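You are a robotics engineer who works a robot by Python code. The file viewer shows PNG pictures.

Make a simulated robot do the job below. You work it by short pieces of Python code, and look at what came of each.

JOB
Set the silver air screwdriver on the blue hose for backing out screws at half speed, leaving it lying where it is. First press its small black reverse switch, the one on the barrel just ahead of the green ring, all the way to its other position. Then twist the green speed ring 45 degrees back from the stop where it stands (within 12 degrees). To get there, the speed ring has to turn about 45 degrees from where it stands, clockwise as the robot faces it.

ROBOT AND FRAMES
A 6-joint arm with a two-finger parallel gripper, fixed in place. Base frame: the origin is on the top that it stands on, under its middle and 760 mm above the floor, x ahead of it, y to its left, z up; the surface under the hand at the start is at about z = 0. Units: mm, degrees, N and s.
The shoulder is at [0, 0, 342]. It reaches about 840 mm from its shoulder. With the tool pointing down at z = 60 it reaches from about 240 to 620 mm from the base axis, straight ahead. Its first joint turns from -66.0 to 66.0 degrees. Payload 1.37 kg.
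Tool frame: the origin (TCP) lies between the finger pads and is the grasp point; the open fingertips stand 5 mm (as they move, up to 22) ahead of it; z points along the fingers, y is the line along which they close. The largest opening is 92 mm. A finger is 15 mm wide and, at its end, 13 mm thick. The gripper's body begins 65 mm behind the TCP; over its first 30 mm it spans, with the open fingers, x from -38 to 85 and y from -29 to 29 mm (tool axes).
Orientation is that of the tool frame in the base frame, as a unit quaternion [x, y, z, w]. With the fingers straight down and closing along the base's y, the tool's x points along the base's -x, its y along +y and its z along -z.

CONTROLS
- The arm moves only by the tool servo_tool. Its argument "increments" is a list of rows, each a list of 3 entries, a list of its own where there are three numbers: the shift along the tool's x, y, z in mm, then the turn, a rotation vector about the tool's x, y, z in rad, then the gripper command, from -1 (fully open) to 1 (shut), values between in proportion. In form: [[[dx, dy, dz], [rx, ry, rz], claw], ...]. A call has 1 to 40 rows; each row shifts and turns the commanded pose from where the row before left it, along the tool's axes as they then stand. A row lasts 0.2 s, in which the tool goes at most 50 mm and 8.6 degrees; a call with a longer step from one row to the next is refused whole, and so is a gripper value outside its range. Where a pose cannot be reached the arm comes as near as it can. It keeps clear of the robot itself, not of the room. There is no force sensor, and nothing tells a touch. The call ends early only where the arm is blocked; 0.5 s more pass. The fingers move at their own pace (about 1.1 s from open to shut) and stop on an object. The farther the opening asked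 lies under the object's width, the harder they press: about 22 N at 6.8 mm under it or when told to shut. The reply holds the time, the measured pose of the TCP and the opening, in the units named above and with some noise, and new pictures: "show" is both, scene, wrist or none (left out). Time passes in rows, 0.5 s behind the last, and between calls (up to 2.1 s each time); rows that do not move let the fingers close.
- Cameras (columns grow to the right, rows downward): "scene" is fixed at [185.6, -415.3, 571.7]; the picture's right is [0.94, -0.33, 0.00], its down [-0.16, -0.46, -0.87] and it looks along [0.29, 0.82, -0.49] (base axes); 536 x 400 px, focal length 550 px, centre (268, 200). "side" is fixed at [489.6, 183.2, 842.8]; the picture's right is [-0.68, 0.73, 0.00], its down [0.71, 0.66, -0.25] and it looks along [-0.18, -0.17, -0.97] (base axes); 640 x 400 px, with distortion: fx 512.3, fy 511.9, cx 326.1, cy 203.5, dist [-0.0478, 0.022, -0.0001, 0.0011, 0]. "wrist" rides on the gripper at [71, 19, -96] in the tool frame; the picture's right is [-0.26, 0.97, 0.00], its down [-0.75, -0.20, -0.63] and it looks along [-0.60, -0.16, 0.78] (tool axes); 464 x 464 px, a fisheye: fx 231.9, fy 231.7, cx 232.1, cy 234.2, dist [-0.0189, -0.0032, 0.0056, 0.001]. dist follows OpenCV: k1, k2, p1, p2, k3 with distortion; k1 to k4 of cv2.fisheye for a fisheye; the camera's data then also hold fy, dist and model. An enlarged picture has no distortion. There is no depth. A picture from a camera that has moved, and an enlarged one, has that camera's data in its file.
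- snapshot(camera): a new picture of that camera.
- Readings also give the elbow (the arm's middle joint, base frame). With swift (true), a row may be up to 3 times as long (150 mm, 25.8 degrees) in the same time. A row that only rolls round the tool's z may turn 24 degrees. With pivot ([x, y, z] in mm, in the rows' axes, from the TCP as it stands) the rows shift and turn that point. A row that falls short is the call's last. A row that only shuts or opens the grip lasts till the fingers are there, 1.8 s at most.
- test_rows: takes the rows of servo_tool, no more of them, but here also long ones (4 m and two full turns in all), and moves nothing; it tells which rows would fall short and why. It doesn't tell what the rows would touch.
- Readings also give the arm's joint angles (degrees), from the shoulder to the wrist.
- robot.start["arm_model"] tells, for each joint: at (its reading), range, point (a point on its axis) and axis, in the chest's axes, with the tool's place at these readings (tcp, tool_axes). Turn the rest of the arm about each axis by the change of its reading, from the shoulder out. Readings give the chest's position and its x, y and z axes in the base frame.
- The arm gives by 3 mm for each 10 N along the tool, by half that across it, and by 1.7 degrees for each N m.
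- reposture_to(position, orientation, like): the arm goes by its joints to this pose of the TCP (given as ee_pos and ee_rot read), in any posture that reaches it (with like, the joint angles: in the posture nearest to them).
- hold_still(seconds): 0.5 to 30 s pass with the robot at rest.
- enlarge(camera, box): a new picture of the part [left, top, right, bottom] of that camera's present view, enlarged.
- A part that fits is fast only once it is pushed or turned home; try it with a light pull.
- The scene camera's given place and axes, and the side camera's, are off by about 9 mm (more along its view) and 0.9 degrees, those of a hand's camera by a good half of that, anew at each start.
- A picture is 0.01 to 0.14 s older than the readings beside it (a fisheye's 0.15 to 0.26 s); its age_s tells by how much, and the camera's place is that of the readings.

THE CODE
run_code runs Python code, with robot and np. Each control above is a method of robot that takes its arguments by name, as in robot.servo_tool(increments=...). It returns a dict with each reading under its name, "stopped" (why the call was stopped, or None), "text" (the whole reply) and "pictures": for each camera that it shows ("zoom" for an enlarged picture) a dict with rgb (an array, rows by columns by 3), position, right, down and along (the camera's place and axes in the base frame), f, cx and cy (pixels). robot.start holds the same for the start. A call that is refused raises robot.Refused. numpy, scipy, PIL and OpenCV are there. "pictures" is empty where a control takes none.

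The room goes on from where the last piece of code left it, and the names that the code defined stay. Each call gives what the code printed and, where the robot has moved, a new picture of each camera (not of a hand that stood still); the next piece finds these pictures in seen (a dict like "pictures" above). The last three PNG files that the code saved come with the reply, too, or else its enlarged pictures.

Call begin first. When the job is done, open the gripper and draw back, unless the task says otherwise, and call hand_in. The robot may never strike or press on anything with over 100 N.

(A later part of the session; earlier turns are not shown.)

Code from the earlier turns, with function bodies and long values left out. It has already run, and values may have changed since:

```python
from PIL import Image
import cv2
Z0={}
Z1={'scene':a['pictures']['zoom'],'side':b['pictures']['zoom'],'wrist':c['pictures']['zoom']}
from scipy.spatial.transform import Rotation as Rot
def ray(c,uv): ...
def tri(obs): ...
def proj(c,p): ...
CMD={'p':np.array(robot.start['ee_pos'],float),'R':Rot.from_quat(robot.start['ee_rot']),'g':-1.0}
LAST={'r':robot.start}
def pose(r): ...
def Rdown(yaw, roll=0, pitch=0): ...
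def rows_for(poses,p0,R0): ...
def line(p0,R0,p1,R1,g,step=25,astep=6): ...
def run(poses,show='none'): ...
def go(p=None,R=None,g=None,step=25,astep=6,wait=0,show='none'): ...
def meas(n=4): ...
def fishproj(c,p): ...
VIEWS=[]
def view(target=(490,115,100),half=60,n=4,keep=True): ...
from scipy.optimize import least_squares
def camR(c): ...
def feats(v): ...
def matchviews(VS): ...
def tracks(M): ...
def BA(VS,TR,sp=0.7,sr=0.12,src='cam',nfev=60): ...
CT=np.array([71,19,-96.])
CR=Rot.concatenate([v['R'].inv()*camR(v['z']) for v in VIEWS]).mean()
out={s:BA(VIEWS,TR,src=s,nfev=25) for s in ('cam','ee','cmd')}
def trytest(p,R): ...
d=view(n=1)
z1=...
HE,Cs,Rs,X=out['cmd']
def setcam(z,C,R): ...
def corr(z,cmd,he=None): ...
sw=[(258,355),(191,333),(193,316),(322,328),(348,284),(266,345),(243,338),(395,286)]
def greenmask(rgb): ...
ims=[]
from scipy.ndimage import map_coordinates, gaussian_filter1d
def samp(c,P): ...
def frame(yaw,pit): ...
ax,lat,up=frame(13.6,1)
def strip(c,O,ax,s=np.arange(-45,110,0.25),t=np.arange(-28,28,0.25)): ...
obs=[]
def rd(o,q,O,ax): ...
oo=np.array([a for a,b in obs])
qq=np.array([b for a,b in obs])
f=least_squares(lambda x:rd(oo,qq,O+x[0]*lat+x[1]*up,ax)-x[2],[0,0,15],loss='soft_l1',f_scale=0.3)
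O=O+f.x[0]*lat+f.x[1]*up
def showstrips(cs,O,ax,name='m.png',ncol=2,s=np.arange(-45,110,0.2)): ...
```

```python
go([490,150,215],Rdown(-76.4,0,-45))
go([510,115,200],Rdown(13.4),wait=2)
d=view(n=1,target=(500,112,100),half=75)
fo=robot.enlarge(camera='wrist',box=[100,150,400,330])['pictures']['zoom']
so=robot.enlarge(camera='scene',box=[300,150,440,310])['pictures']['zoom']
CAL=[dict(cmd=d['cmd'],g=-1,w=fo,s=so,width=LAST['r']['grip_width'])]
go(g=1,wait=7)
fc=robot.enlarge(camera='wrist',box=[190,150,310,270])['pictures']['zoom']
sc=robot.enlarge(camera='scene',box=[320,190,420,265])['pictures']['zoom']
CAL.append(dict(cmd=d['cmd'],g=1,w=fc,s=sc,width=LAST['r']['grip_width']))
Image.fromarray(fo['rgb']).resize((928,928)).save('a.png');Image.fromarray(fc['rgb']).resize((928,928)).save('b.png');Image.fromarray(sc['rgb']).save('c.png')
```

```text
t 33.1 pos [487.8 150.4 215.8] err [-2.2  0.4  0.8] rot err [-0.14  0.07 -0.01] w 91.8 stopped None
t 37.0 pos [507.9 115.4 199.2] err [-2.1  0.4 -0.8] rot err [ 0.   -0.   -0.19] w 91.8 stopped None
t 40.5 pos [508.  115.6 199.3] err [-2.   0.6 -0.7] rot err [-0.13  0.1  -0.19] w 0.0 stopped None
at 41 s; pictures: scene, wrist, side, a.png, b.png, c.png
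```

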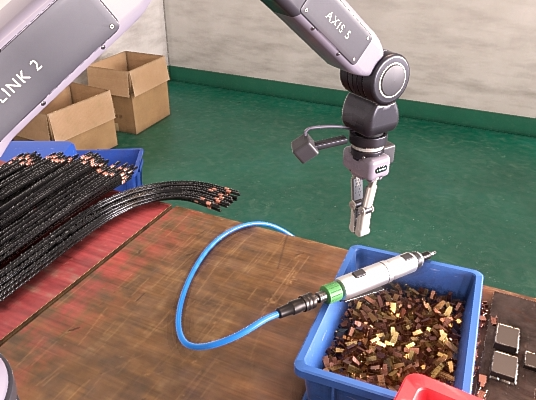

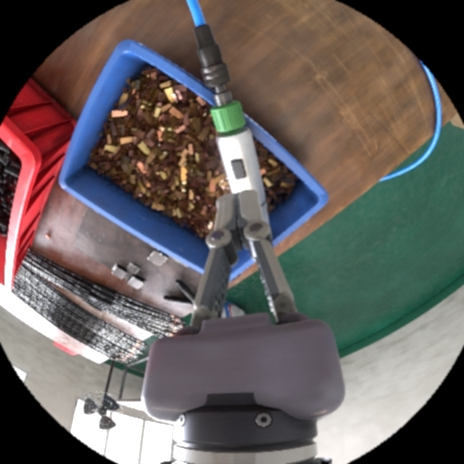

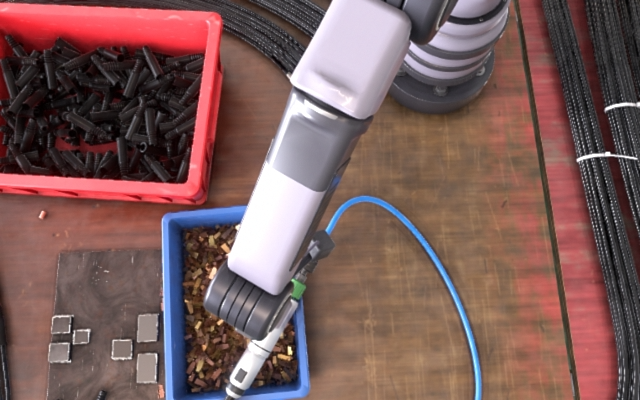

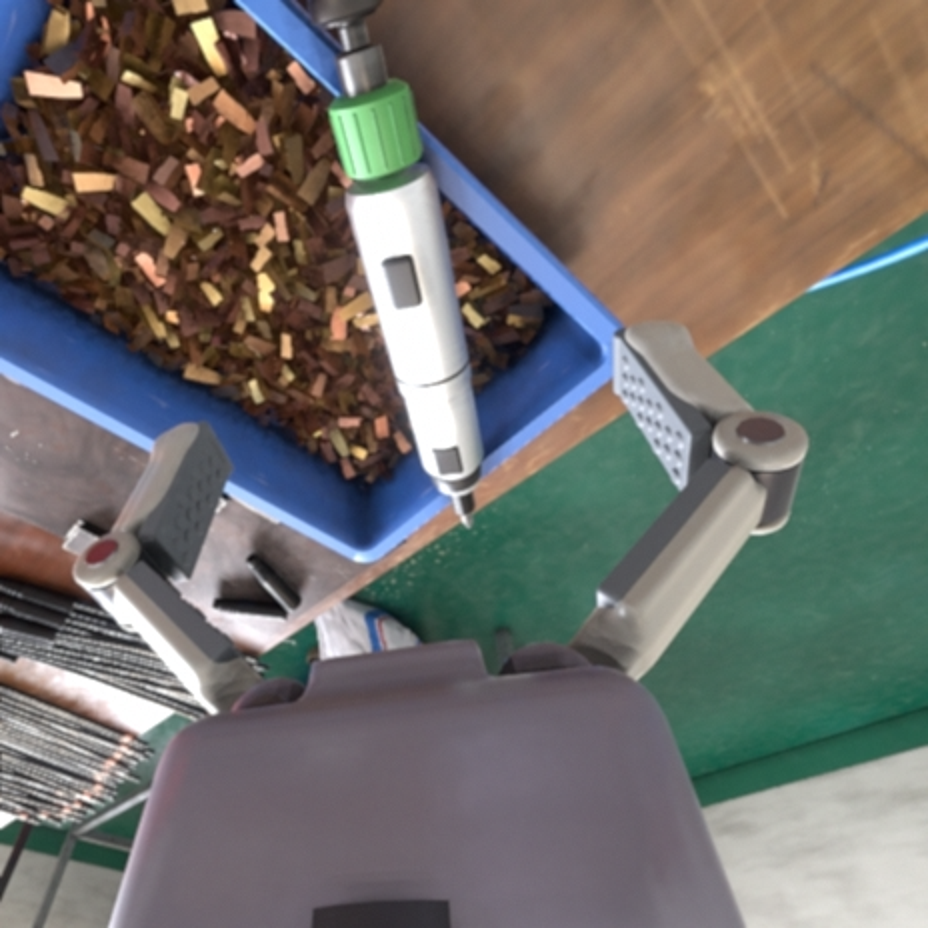

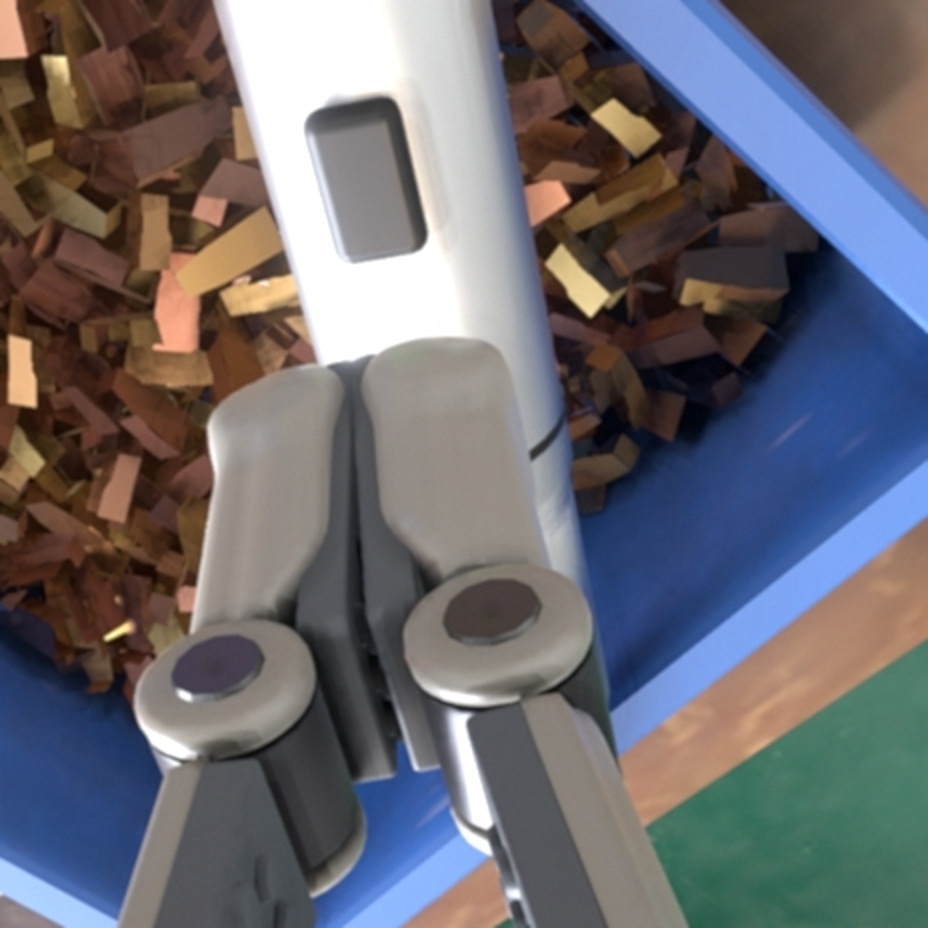

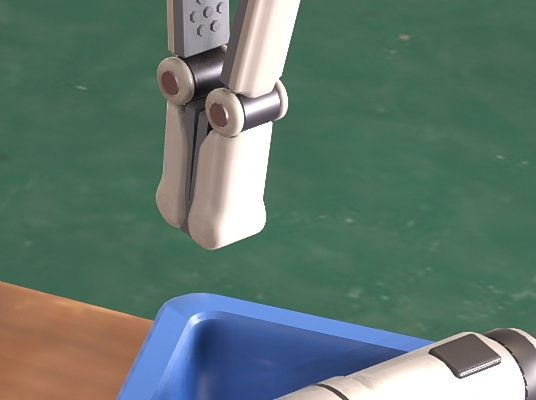

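```python
SW=np.array([515.85,115.39,110.35])
def toolcam(z,he=None):
    return corr(z,(np.zeros(3),Rot.identity()),he)
def hit(c,uv,n,d0):
    o,d=ray(c,uv);n=np.array(n,float);return o+d*(d0-o@n)/(d@n)
tc=toolcam(fc);to=toolcam(fo)
print('closed tip mid on x=7.5',hit(tc,(351/2,360/2),[1,0,0],7.5),'x=6',hit(tc,(351/2,360/2),[1,0,0],6))
for xx in (8,9,10,11):
    print(xx,'closed pins',hit(tc,(217/2,667/2),[1,0,0],xx),hit(tc,(492/2,607/2),[1,0,0],xx),'open pins',hit(to,(101/2,551/2),[1,0,0],xx),hit(to,(760/2,430/2),[1,0,0],xx))
print('open tips',hit(to,(207/2,423/2),[1,0,0],7.5),hit(to,(620/2,330/2),[1,0,0],7.5))
# scene camera check
print(proj(Z0['scene'],SW),'seen (323,102)',proj(Z0['scene'],O+1*ax),'seen (157,226)')
dv=corr(fo,CAL[0]['cmd'])
print('pad2',tri([(dv,(447/2,461/2)),(corr(Z1['wrist'],(np.array(robot.start['ee_pos']),Rot.from_quat(robot.start['ee_rot']))),(320,382))]))
```

```text
closed tip mid on x=7.5 [ 7.5  -0.16 21.16] x=6 [ 6.  -0.5 24. ]
8 closed pins [  8.    -9.11 -16.15] [  8.     8.72 -15.59] open pins [  8.   -55.3  -32.64] [  8.    55.23 -32.05]
9 closed pins [  9.    -8.73 -17.47] [  9.     8.81 -16.92] open pins [  9.   -54.18 -33.69] [  9.    54.58 -33.11]
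10 closed pins [ 10.    -8.36 -18.78] [ 10.     8.9  -18.24] open pins [ 10.   -53.06 -34.74] [ 10.    53.92 -34.17]
11 closed pins [ 11.    -7.98 -20.1 ] [ 11.     8.99 -19.57] open pins [ 11.   -51.94 -35.79] [ 11.    53.26 -35.23]
open tips [  7.5  -44.84   3.21] [ 7.5  46.64  4.93]
[374.9  122.33] seen (323,102) [209.54 238.92] seen (157,226)
pad2 (array([607.95, 136.69, 100.18]), array([0.07, 0.07]))
at 41 s; pictures: none, as the robot has not moved
```

```python
VIEWS[8]['c']=corr(VIEWS[8]['z'],VIEWS[8]['cmd'])
obs2=[]
for i,v in enumerate(VIEWS[:7]):
    im,P,s,t=strip(v['c'],O,ax,np.arange(25,92,3.),np.arange(-20,20,0.1))
    b=im.min(-1)*0.3+im[...,2]*0.7
    gr=gaussian_filter1d(b,2,axis=0,order=1)
    for k in range(len(s)):
        if np.isnan(b[:,k]).any(): continue
        j=np.argmax(gr[:70,k]);j2=330+np.argmin(gr[330:,k])
        for jj in (j,j2): obs2.append((v['c']['position'],P[jj,k]))
o2=np.array([a for a,b in obs2]);q2=np.array([b for a,b in obs2])
def rr(x):
    a_,l_,u_=frame(x[2],x[3]);O_=O+x[0]*l_+x[1]*u_
    return np.r_[rd(oo,qq,O_,a_)-x[4],rd(o2,q2,O_,a_)-x[5]]
f=least_squares(rr,[0,0,13.4,1.5,13.4,16],loss='cauchy',f_scale=0.3);print(f.x,np.median(np.abs(f.fun)))
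YAW,PIT=f.x[2:4];ax,lat,up=frame(YAW,PIT);O=O+f.x[0]*lat+f.x[1]*up
B=np.array([ax,lat,up]);print('O',O,'switch local',B@(SW-O))
# unwrap ring
def unwrap(c,r=13.4,s=np.arange(-14,16,0.1),ph=np.arange(-120,120,0.25)):
    a=np.radians(ph)
    N=np.cos(a)[:,None]*up-np.sin(a)[:,None]*lat  # ph positive = clockwise seen from the robot
    P=O+s[:,None,None]*ax+r*N[None]
    im=samp(c,P);vis=((c['position']-O-r*N)*N).sum(-1)/np.linalg.norm(c['position']-O)>0.25
    im[:,~vis]=0
    return np.nan_to_num(im).astype(np.uint8)
def showun(cs,name='u.png',s=np.arange(-14,16,0.25)):
    ims=[]
    for c in cs:
        im=unwrap(c,s=s).copy()
        for k in range(-120,121,10): cv2.line(im,((k+120)*4,0),((k+120)*4,20 if k%90==0 else 8),(255,255,0),1)
        ims.append(im)
    Image.fromarray(np.vstack(ims)).save(name)
showun([v['c'] for v in VIEWS])
# plan views on horizontal planes for rim
def plan(c,z,s=np.arange(-50,50,0.25),t=np.arange(-50,50,0.25)):
    a_,l_,u_=frame(YAW,0)
    P=np.array([O[0],O[1],z])-s[:,None,None]*a_-t[None,:,None]*l_
    return np.nan_to_num(samp(c,P)).astype(np.uint8)
rows=[]
for z in (74,78):
    rows.append(np.hstack([plan(VIEWS[i]['c'],z) for i in (2,4,5,6)]))
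im=np.vstack(rows).copy()
for k in range(0,1600,40): im[::3,k]=(255,255,0)
for k in range(0,800,40): im[k,::3]=(255,255,0)
Image.fromarray(im).save('p.png')
```

```text
[-0.03  0.06 13.15  1.85 13.43 16.13] 0.10894597472138123
O [469.83 106.83  94.54] switch local [46.23 -2.14 17.31]
at 41 s; pictures: u.png, p.png
```

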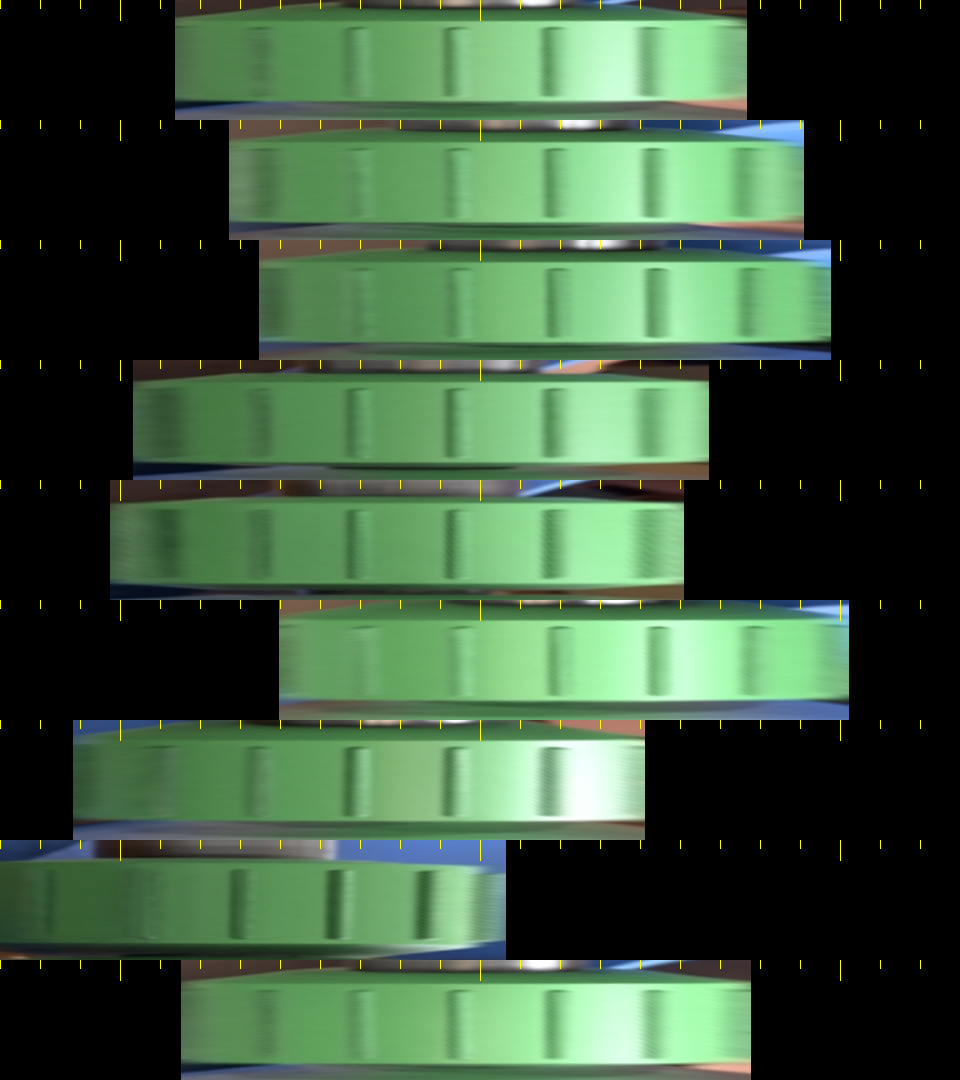

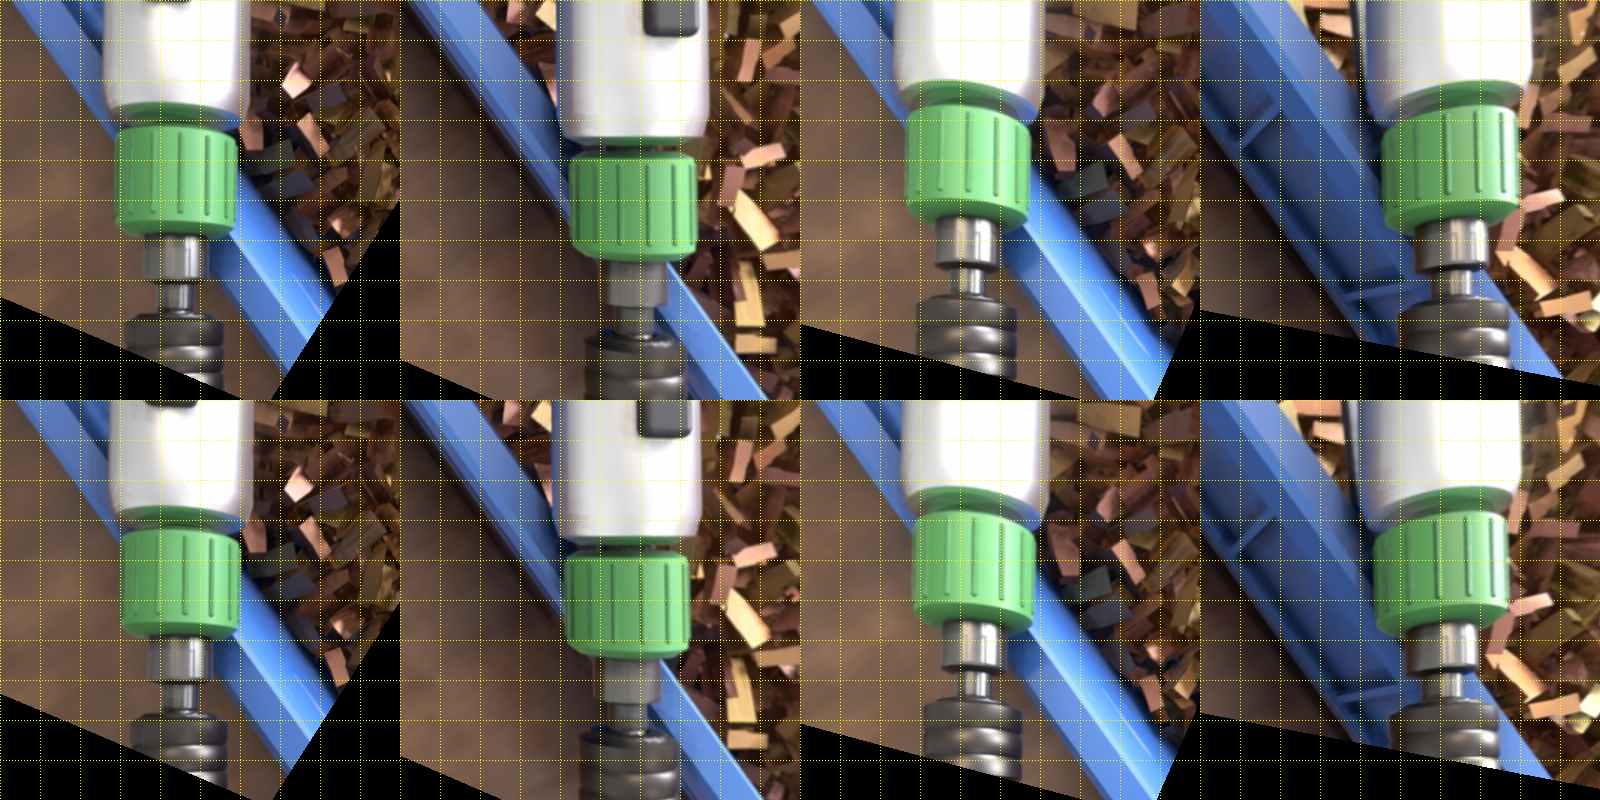

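```python
print('pad2 local',B@(np.array([607.95,136.69,100.18])-O))
def Rax(roll): return Rot.from_rotvec(ax*np.radians(roll))*Rdown(YAW,0,PIT)
RS=Rax(7);nS=-RS.apply([0,0,1]);print(nS,B@nS,RS.apply([1,0,0]),ax)
STOP=O+47.5*ax+19.2*nS   # switch face
TIP=21.5
def swpose(h): return STOP+(h+TIP)*nS
go(swpose(25),RS,wait=1)
go(swpose(8),RS,step=5,wait=2)
def lookS():
    w=robot.enlarge(camera='wrist',box=[195,130,285,220])['pictures']['zoom']
    s=robot.enlarge(camera='scene',box=[315,240,405,307])['pictures']['zoom']
    return dict(w=w,s=s,cmd=(CMD['p'].copy(),CMD['R']),r=LAST['r'])
PR=[lookS()]
```

```text
pad2 local [141.04  -2.35  10.19]
[ 0.06 -0.11  0.99] [ 0.   -0.12  0.99] [-0.97 -0.23  0.03] [ 0.97  0.23 -0.03]
t 41.5 pos [518.6 110.9 158.3] err [-1.33  0.58  0.11] rot err [-0.33 -0.01 -0.49] w 0.0 stopped None
t 42.8 pos [517.1 112.5 140.9] err [-1.83  0.29 -0.42] rot err [-0.33 -0.01 -0.49] w 0.0 stopped None
at 43 s; pictures: scene, wrist, side, 075_zoom.png, 076_zoom.png
```

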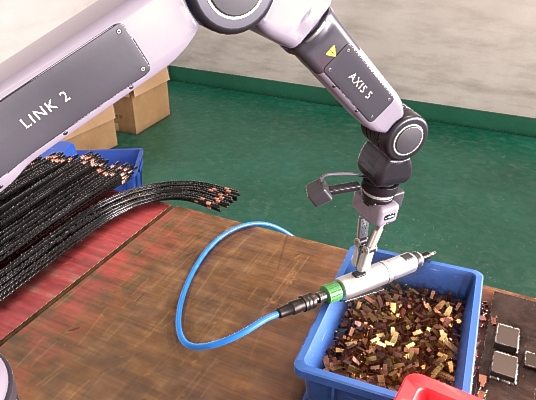

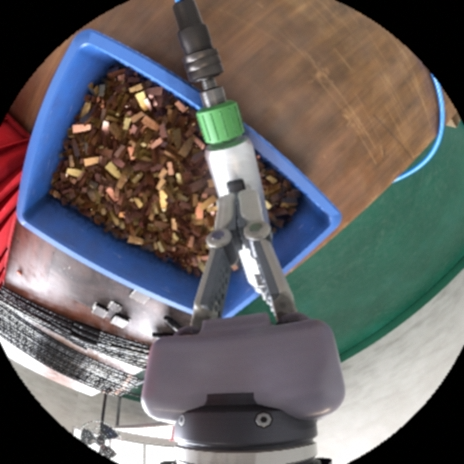

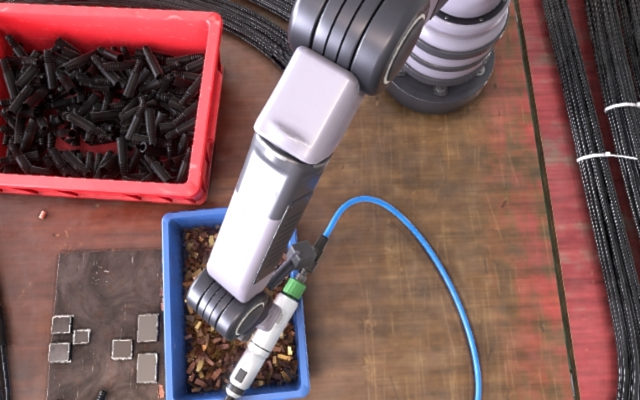

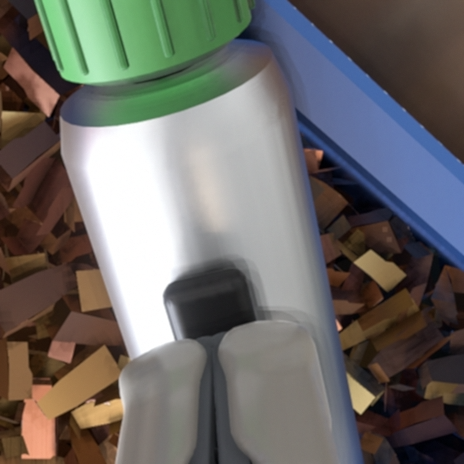

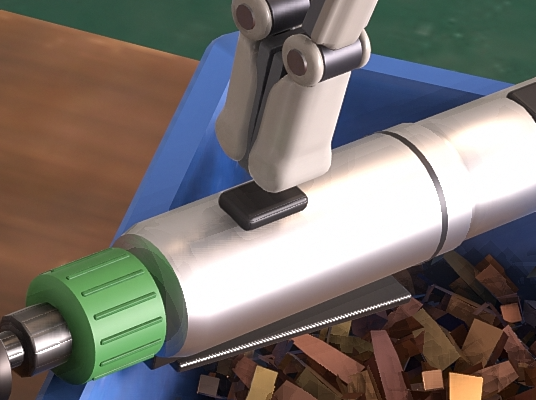

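```python
for h in (2,0,-2,-3.5):
    go(swpose(h),step=2,wait=1)
    PR.append(lookS());PR[-1]['h']=h
def mont(L,name='m.png'):
    top=np.hstack([cv2.resize(x['w']['rgb'],(464,464)) for x in L])
    bot=np.hstack([cv2.resize(x['s']['rgb'][90:290,150:382],(464,400),interpolation=cv2.INTER_CUBIC) for x in L])
    Image.fromarray(np.vstack([top,bot])).save(name)
mont(PR[1:])
```

```text
t 43.7 pos [516.5 112.6 135.4] err [-2.07 -0.28  0.03] rot err [-0.33 -0.01 -0.49] w 0.0 stopped None
t 44.4 pos [516.4 112.7 133. ] err [-2.05 -0.4  -0.39] rot err [-0.33 -0.01 -0.49] w 0.0 stopped None
t 45.1 pos [516.  112.9 132.3] err [-2.34 -0.42  0.9 ] rot err [-0.33 -0.01 -0.49] w 0.0 stopped None
t 45.6 pos [516.  112.8 132.3] err [-2.25 -0.69  2.38] rot err [-0.33 -0.01 -0.49] w 0.0 stopped None
at 46 s; pictures: scene, wrist, side, m.png
```

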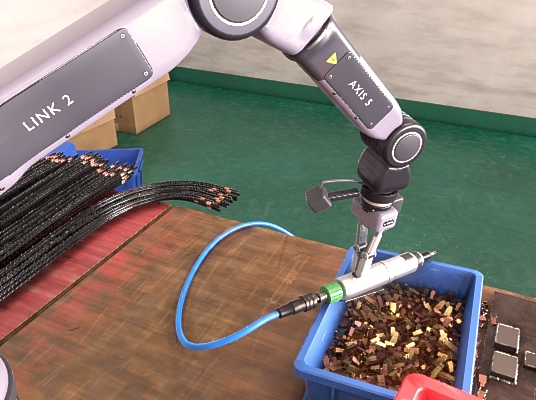

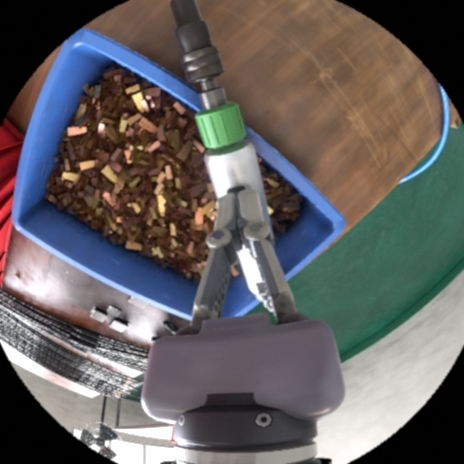

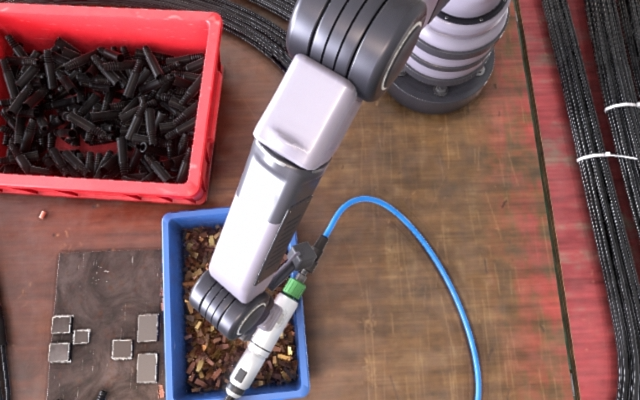

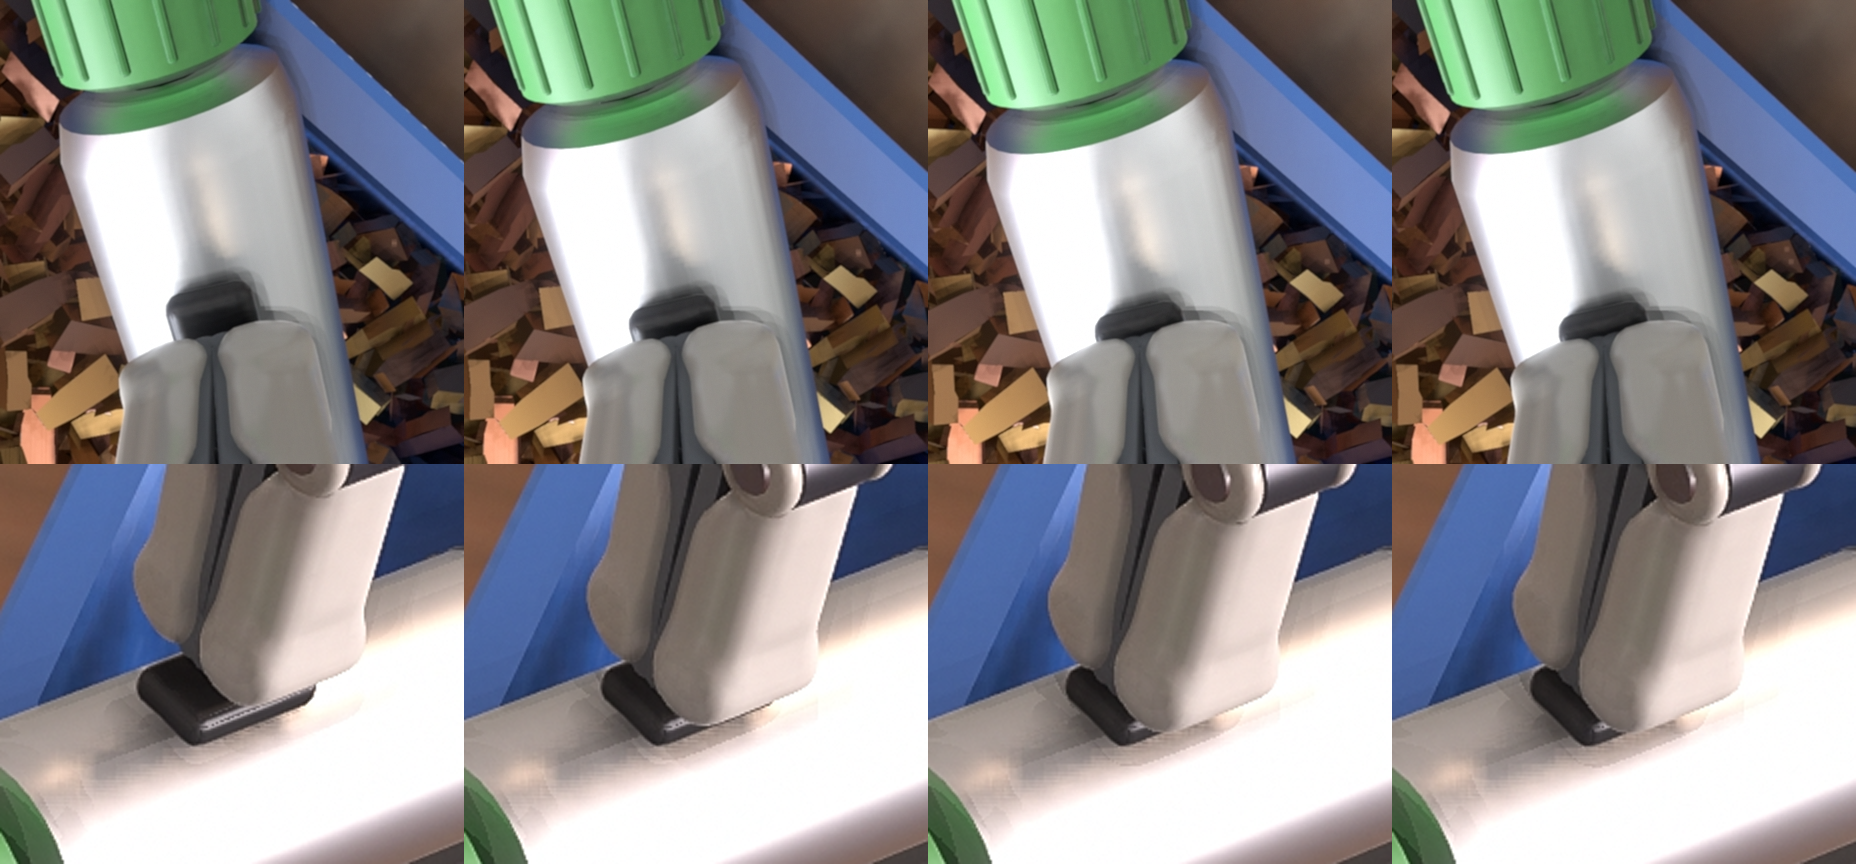

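```python
for h in (-4.8,-6):
    go(swpose(h),step=2,wait=1)
    PR.append(lookS());PR[-1]['h']=h
go(swpose(8),step=4,wait=1)
PR.append(lookS());PR[-1]['h']=8
mont(PR[-3:]+[PR[0]])
```

```text
t 46.1 pos [517.  113.8 131.7] err [-1.17  0.16  3.07] rot err [-0.33 -0.01 -0.49] w 0.0 stopped None
t 46.6 pos [517.1 113.8 131.7] err [-1.    0.03  4.26] rot err [-0.42 -0.15 -0.15] w 0.0 stopped None
t 47.9 pos [517.7 112.  140.4] err [-1.23 -0.21 -0.92] rot err [-0.31 -0.13 -0.27] w 0.0 stopped None
at 48 s; pictures: scene, wrist, side, m.png
```

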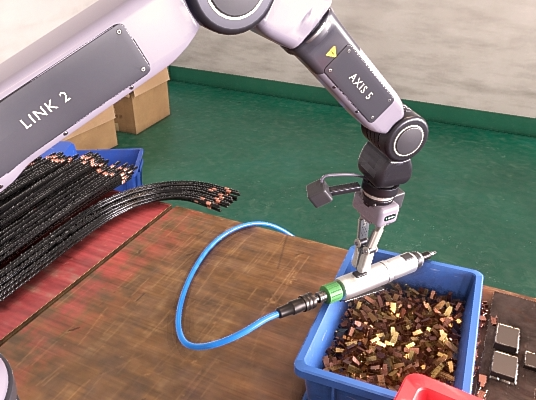

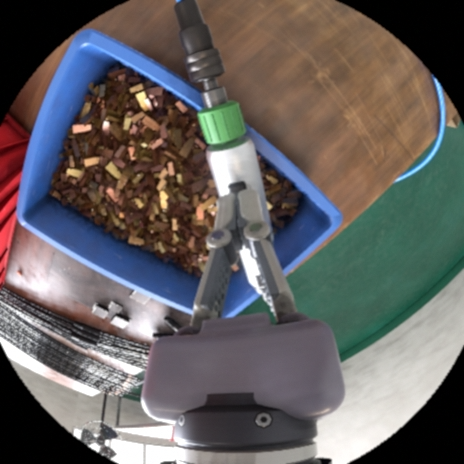

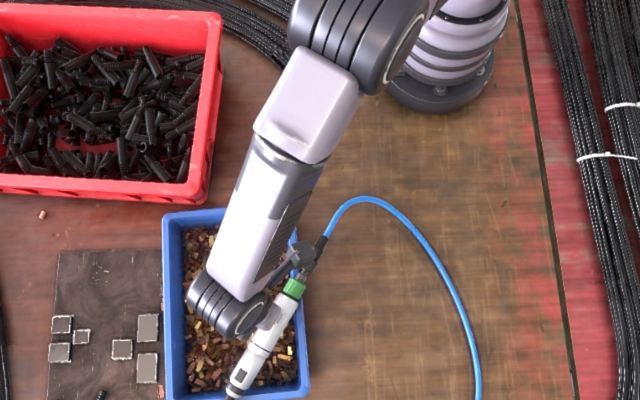

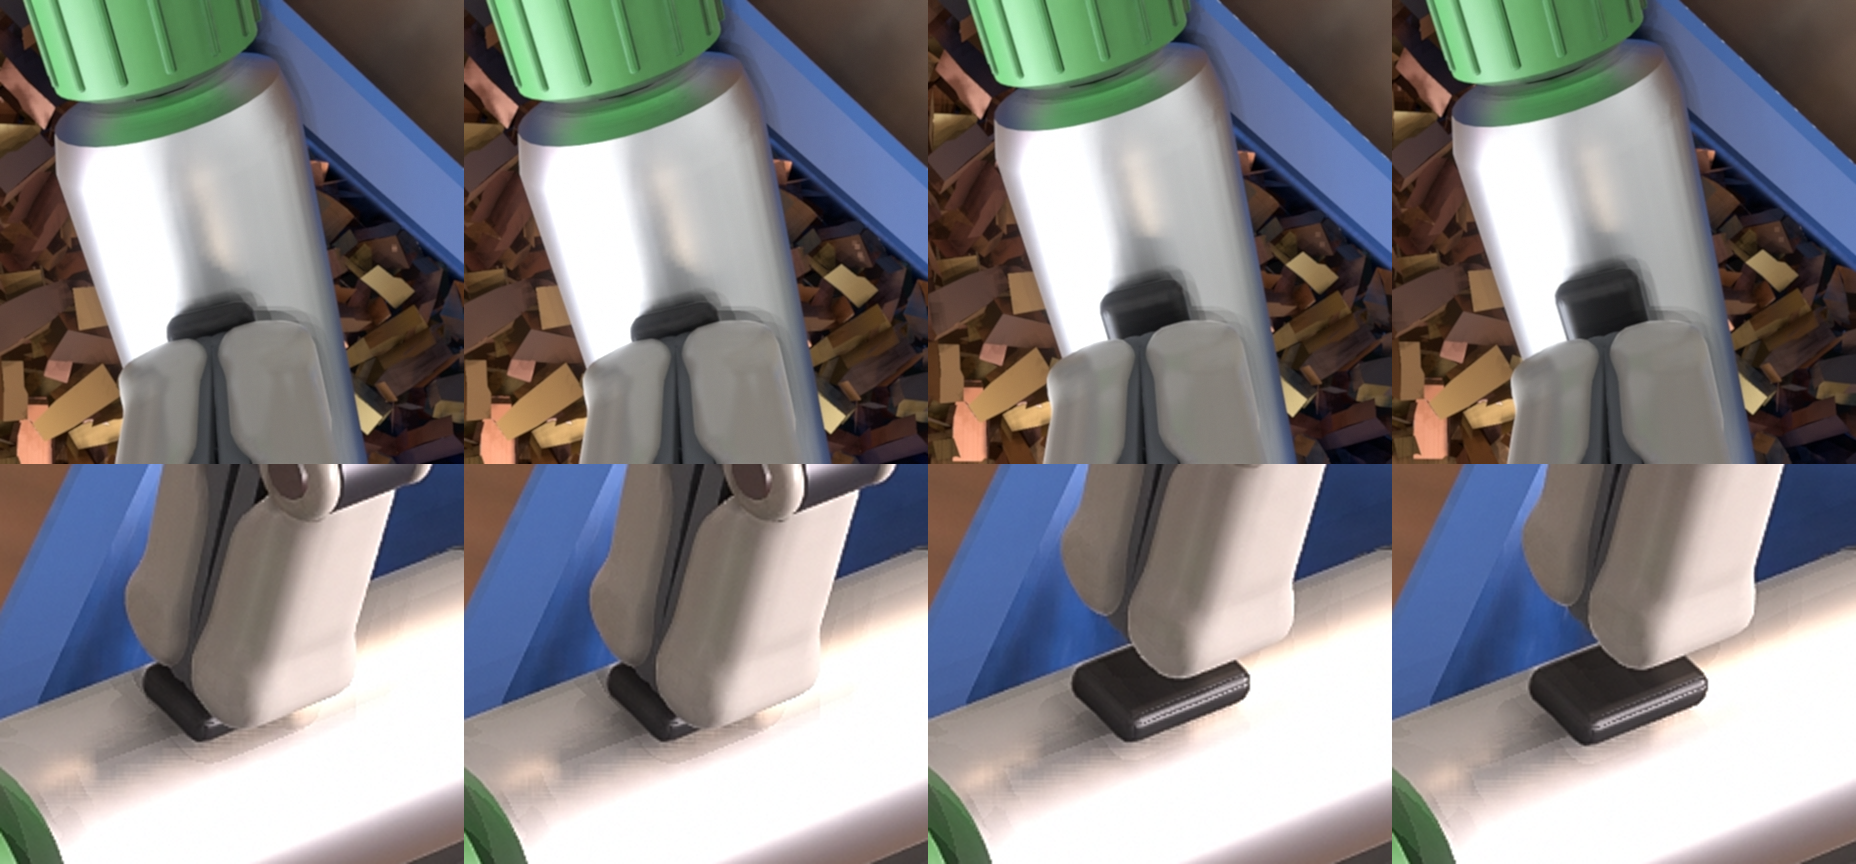

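```python
go(swpose(35),step=10,wait=1)
L=lookS()
A0=Z0['scene'];A1=robot.enlarge(camera='scene',box=[305,255,395,322])['pictures']['zoom']
def diffim(a,b):
    g0=cv2.cvtColor(np.ascontiguousarray(a['rgb']),cv2.COLOR_RGB2GRAY);g1=cv2.cvtColor(np.ascontiguousarray(b['rgb']),cv2.COLOR_RGB2GRAY)
    return np.dstack([g0,g1,g1])
Image.fromarray(cv2.resize(diffim(A0,A1),None,fx=2,fy=2,interpolation=cv2.INTER_CUBIC)).save('d.png')
def shift(a,b,box,m=45):
    x0,y0,x1,y1=box
    g0=cv2.cvtColor(np.ascontiguousarray(a['rgb']),cv2.COLOR_RGB2GRAY);g1=cv2.cvtColor(np.ascontiguousarray(b['rgb']),cv2.COLOR_RGB2GRAY)
    X0,Y0=max(0,x0-m),max(0,y0-m)
    R_=cv2.matchTemplate(g1[Y0:y1+m,X0:x1+m],g0[y0:y1,x0:x1],cv2.TM_CCOEFF_NORMED)
    j,i=np.unravel_index(R_.argmax(),R_.shape)
    def sub(a,b,c): return 0.5*(a-c)/(a-2*b+c)
    try: dx,dy=sub(*R_[j,i-1:i+2]),sub(*R_[j-1:j+2,i])
    except Exception: dx=dy=0
    return np.array([X0+i+dx-x0,Y0+j+dy-y0]),round(float(R_.max()),2)
print('px per mm along',proj(A0,SW+ax)-proj(A0,SW))
print('switch',shift(A0,A1,(275,85,372,145)),'groove',shift(A0,A1,(450,40,510,170),10),'ring',shift(A0,A1,(85,155,230,295),10))
```

```text
t 49.0 pos [519.9 109.1 168.9] err [-0.62 -0.1   0.79] rot err [-0.31 -0.13 -0.27] w 0.0 stopped None
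px per mm along [ 3.27 -1.29]
switch (array([ 3.6 , -1.72]), 0.98) groove (array([ 0.11, -0.22]), 1.0) ring (array([-0.16, -0.24]), 0.98)
at 49 s; pictures: scene, wrist, side, d.png
```

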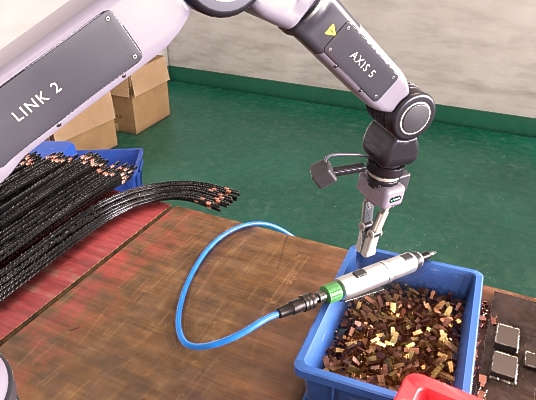

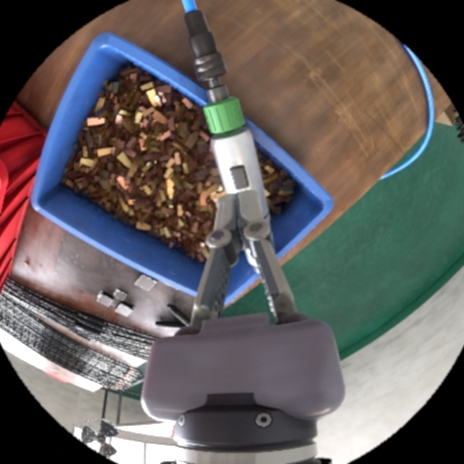

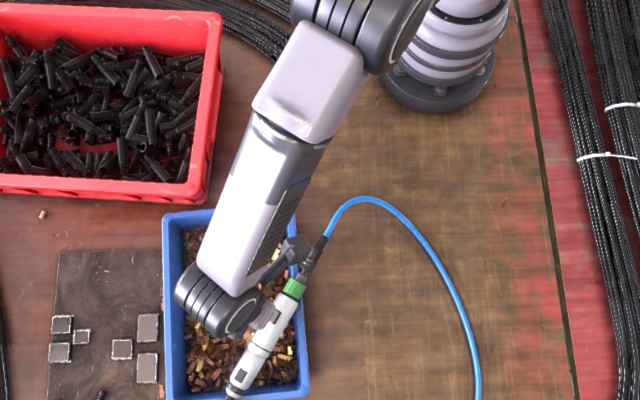

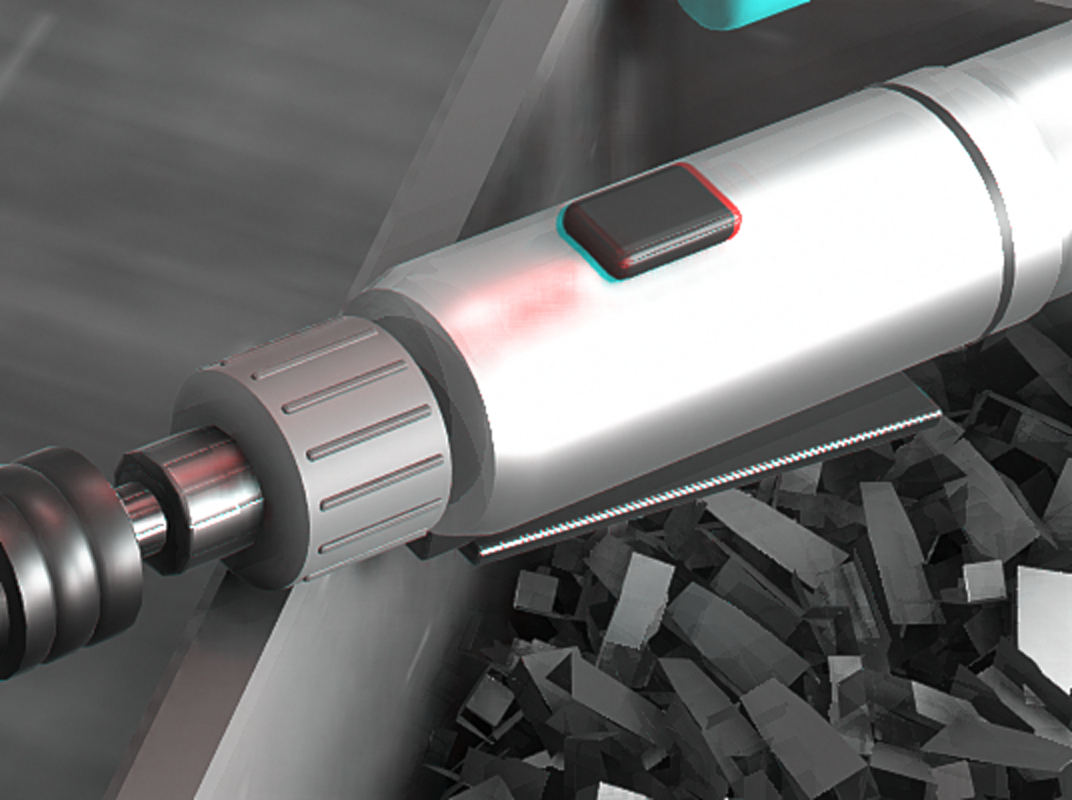

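```python
def sp(s,h): return O+s*ax+(19.2+h+TIP)*nS
PX=proj(A0,SW+ax)-proj(A0,SW)
def lookA():
    return robot.enlarge(camera='scene',box=[305,255,395,322])['pictures']['zoom']
def swstate(A):
    a,q=shift(A0,A,(272,100,312,143),60);b,q2=shift(A0,A,(470,70,510,175),20);c,q3=shift(A0,A,(85,155,230,295),20)
    print('   switch %.2f mm'%(a@PX/(PX@PX)),a,q,'groove',b,q2,'ring',c,q3)
go(sp(48.5,4),step=8)
go(sp(48.5,-3.5),step=2,wait=1)
SL=[lookA()];swstate(SL[-1])
for s_ in (50,51.5,53):
    go(sp(s_,-3.5),step=1,wait=1);SL.append(lookA());swstate(SL[-1])
def mont2(L,name='m.png'):
    ims=[cv2.resize(x['rgb'][20:200,220:520],None,fx=2,fy=2,interpolation=cv2.INTER_CUBIC) for x in L]
    if len(ims)%2: ims.append(ims[0]*0)
    Image.fromarray(np.vstack([np.hstack(ims[i:i+2]) for i in range(0,len(ims),2)])).save(name)
mont2(SL)
```

```text
t 50.3 pos [516.6 113.3 137. ] err [-3.06  0.42 -0.32] rot err [-0.31 -0.13 -0.27] w 0.0 stopped None
t 51.4 pos [516.1 114.6 133.3] err [-3.12  0.88  3.42] rot err [-0.31 -0.13 -0.27] w 0.0 stopped None
   switch -12.13 mm [-38.33  19.05] 0.79 groove [ 0.17 -0.21] 1.0 ring [0.33 0.18] 0.97
t 52.1 pos [519.6 114.  132.4] err [-1.08 -0.06  2.56] rot err [-0.31 -0.14 -0.15] w 0.0 stopped None
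   switch -10.93 mm [-34.13  18.21] 0.8 groove [0.92 0.55] 0.99 ring [1.21 1.3 ] 0.96
t 52.8 pos [520.7 112.9 132.3] err [-1.44 -1.5   2.51] rot err [-0.31 -0.13 -0.27] w 0.0 stopped None
   switch -10.27 mm [-32.25  16.65] 0.8 groove [ 0.15 -0.62] 0.99 ring [0.4  0.04] 0.97
t 53.5 pos [522.  114.2 132. ] err [-1.6  -0.54  2.26] rot err [-0.31 -0.13 -0.27] w 0.0 stopped None
   switch -8.14 mm [-25.17  14.22] 0.8 groove [0.64 0.31] 0.99 ring [0.85 0.11] 0.97
at 54 s; pictures: scene, wrist, side, m.png
```

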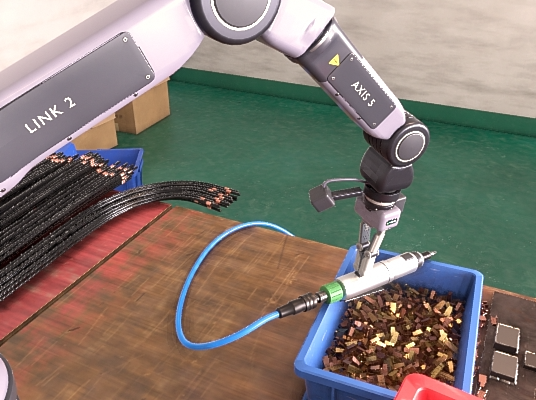

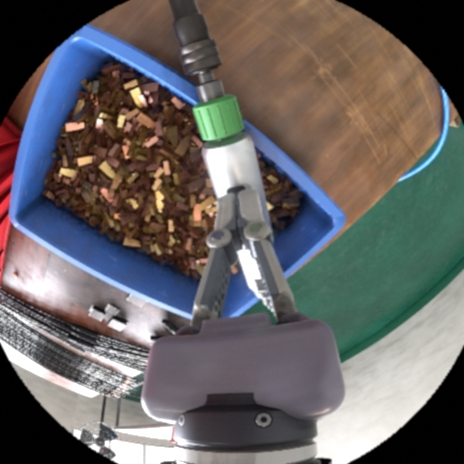

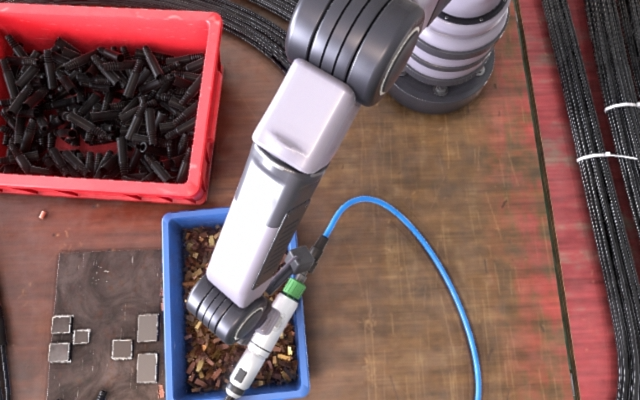

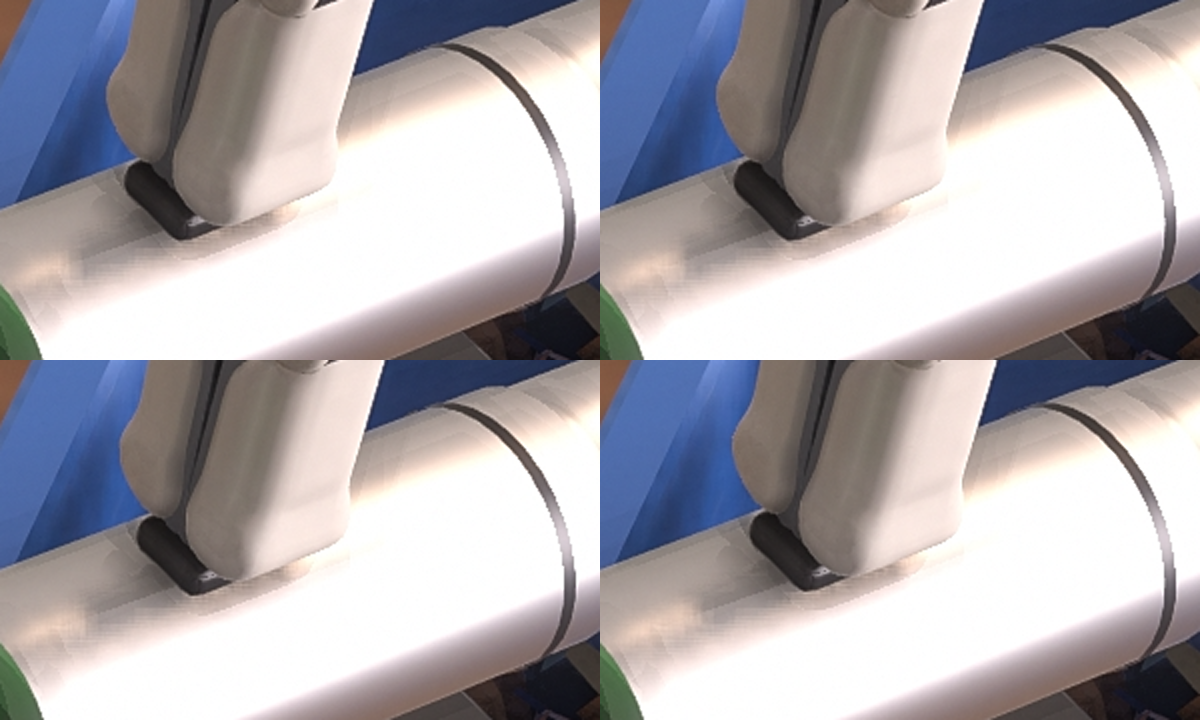

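```python
def swstate(A):
    a,q=shift(SL[0],A,(278,104,306,143),45);b,q2=shift(A0,A,(470,70,510,175),20);c,q3=shift(A0,A,(85,155,230,295),20)
    fg,q4=shift(SL[0],A,(310,30,395,110),55)
    val=1.1+a@PX/(PX@PX)
    print('   switch %.2f mm'%val,q,'finger %.2f'%(1.1+fg@PX/(PX@PX)),q4,'groove',b,'ring',c)
    return val,1.1+fg@PX/(PX@PX),b
for x in SL: st=swstate(x)
for s_ in (54.3,55.6,56.9):
    go(sp(s_,-3.5),step=1,wait=1);SL.append(lookA());n=swstate(SL[-1])
    if np.linalg.norm(n[2])>2.5: break
mont2(SL[-4:])
```

```text
switch 1.09 mm 1.0 finger 1.09 1.0 groove [ 0.17 -0.21] ring [0.33 0.18]
   switch 2.35 mm 0.99 finger 2.42 1.0 groove [0.92 0.55] ring [1.21 1.3 ]
   switch 2.96 mm 0.99 finger 2.82 1.0 groove [ 0.15 -0.62] ring [0.4  0.04]
   switch 4.99 mm 0.99 finger 5.04 1.0 groove [0.64 0.31] ring [0.85 0.11]
t 54.2 pos [522.9 114.7 131.9] err [-1.97 -0.34  2.2 ] rot err [-0.31 -0.13 -0.27] w 0.0 stopped None
   switch 6.24 mm 0.99 finger 6.31 1.0 groove [ 0.31 -0.89] ring [ 0.42 -0.1 ]
t 54.9 pos [525.4 114.3 131.2] err [-0.73 -1.03  1.55] rot err [-0.31 -0.13 -0.27] w 0.0 stopped None
   switch 7.97 mm 0.99 finger 8.26 1.0 groove [ 1.09 -0.02] ring [1.66 1.1 ]
t 55.6 pos [527.5 115.8 132.8] err [0.1  0.17 3.19] rot err [-0.31 -0.13 -0.27] w 0.0 stopped None
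   switch 8.36 mm 0.98 finger 9.46 1.0 groove [ 1.09 -0.27] ring [1.09 0.5 ]
at 56 s; pictures: scene, wrist, side, m.png
```

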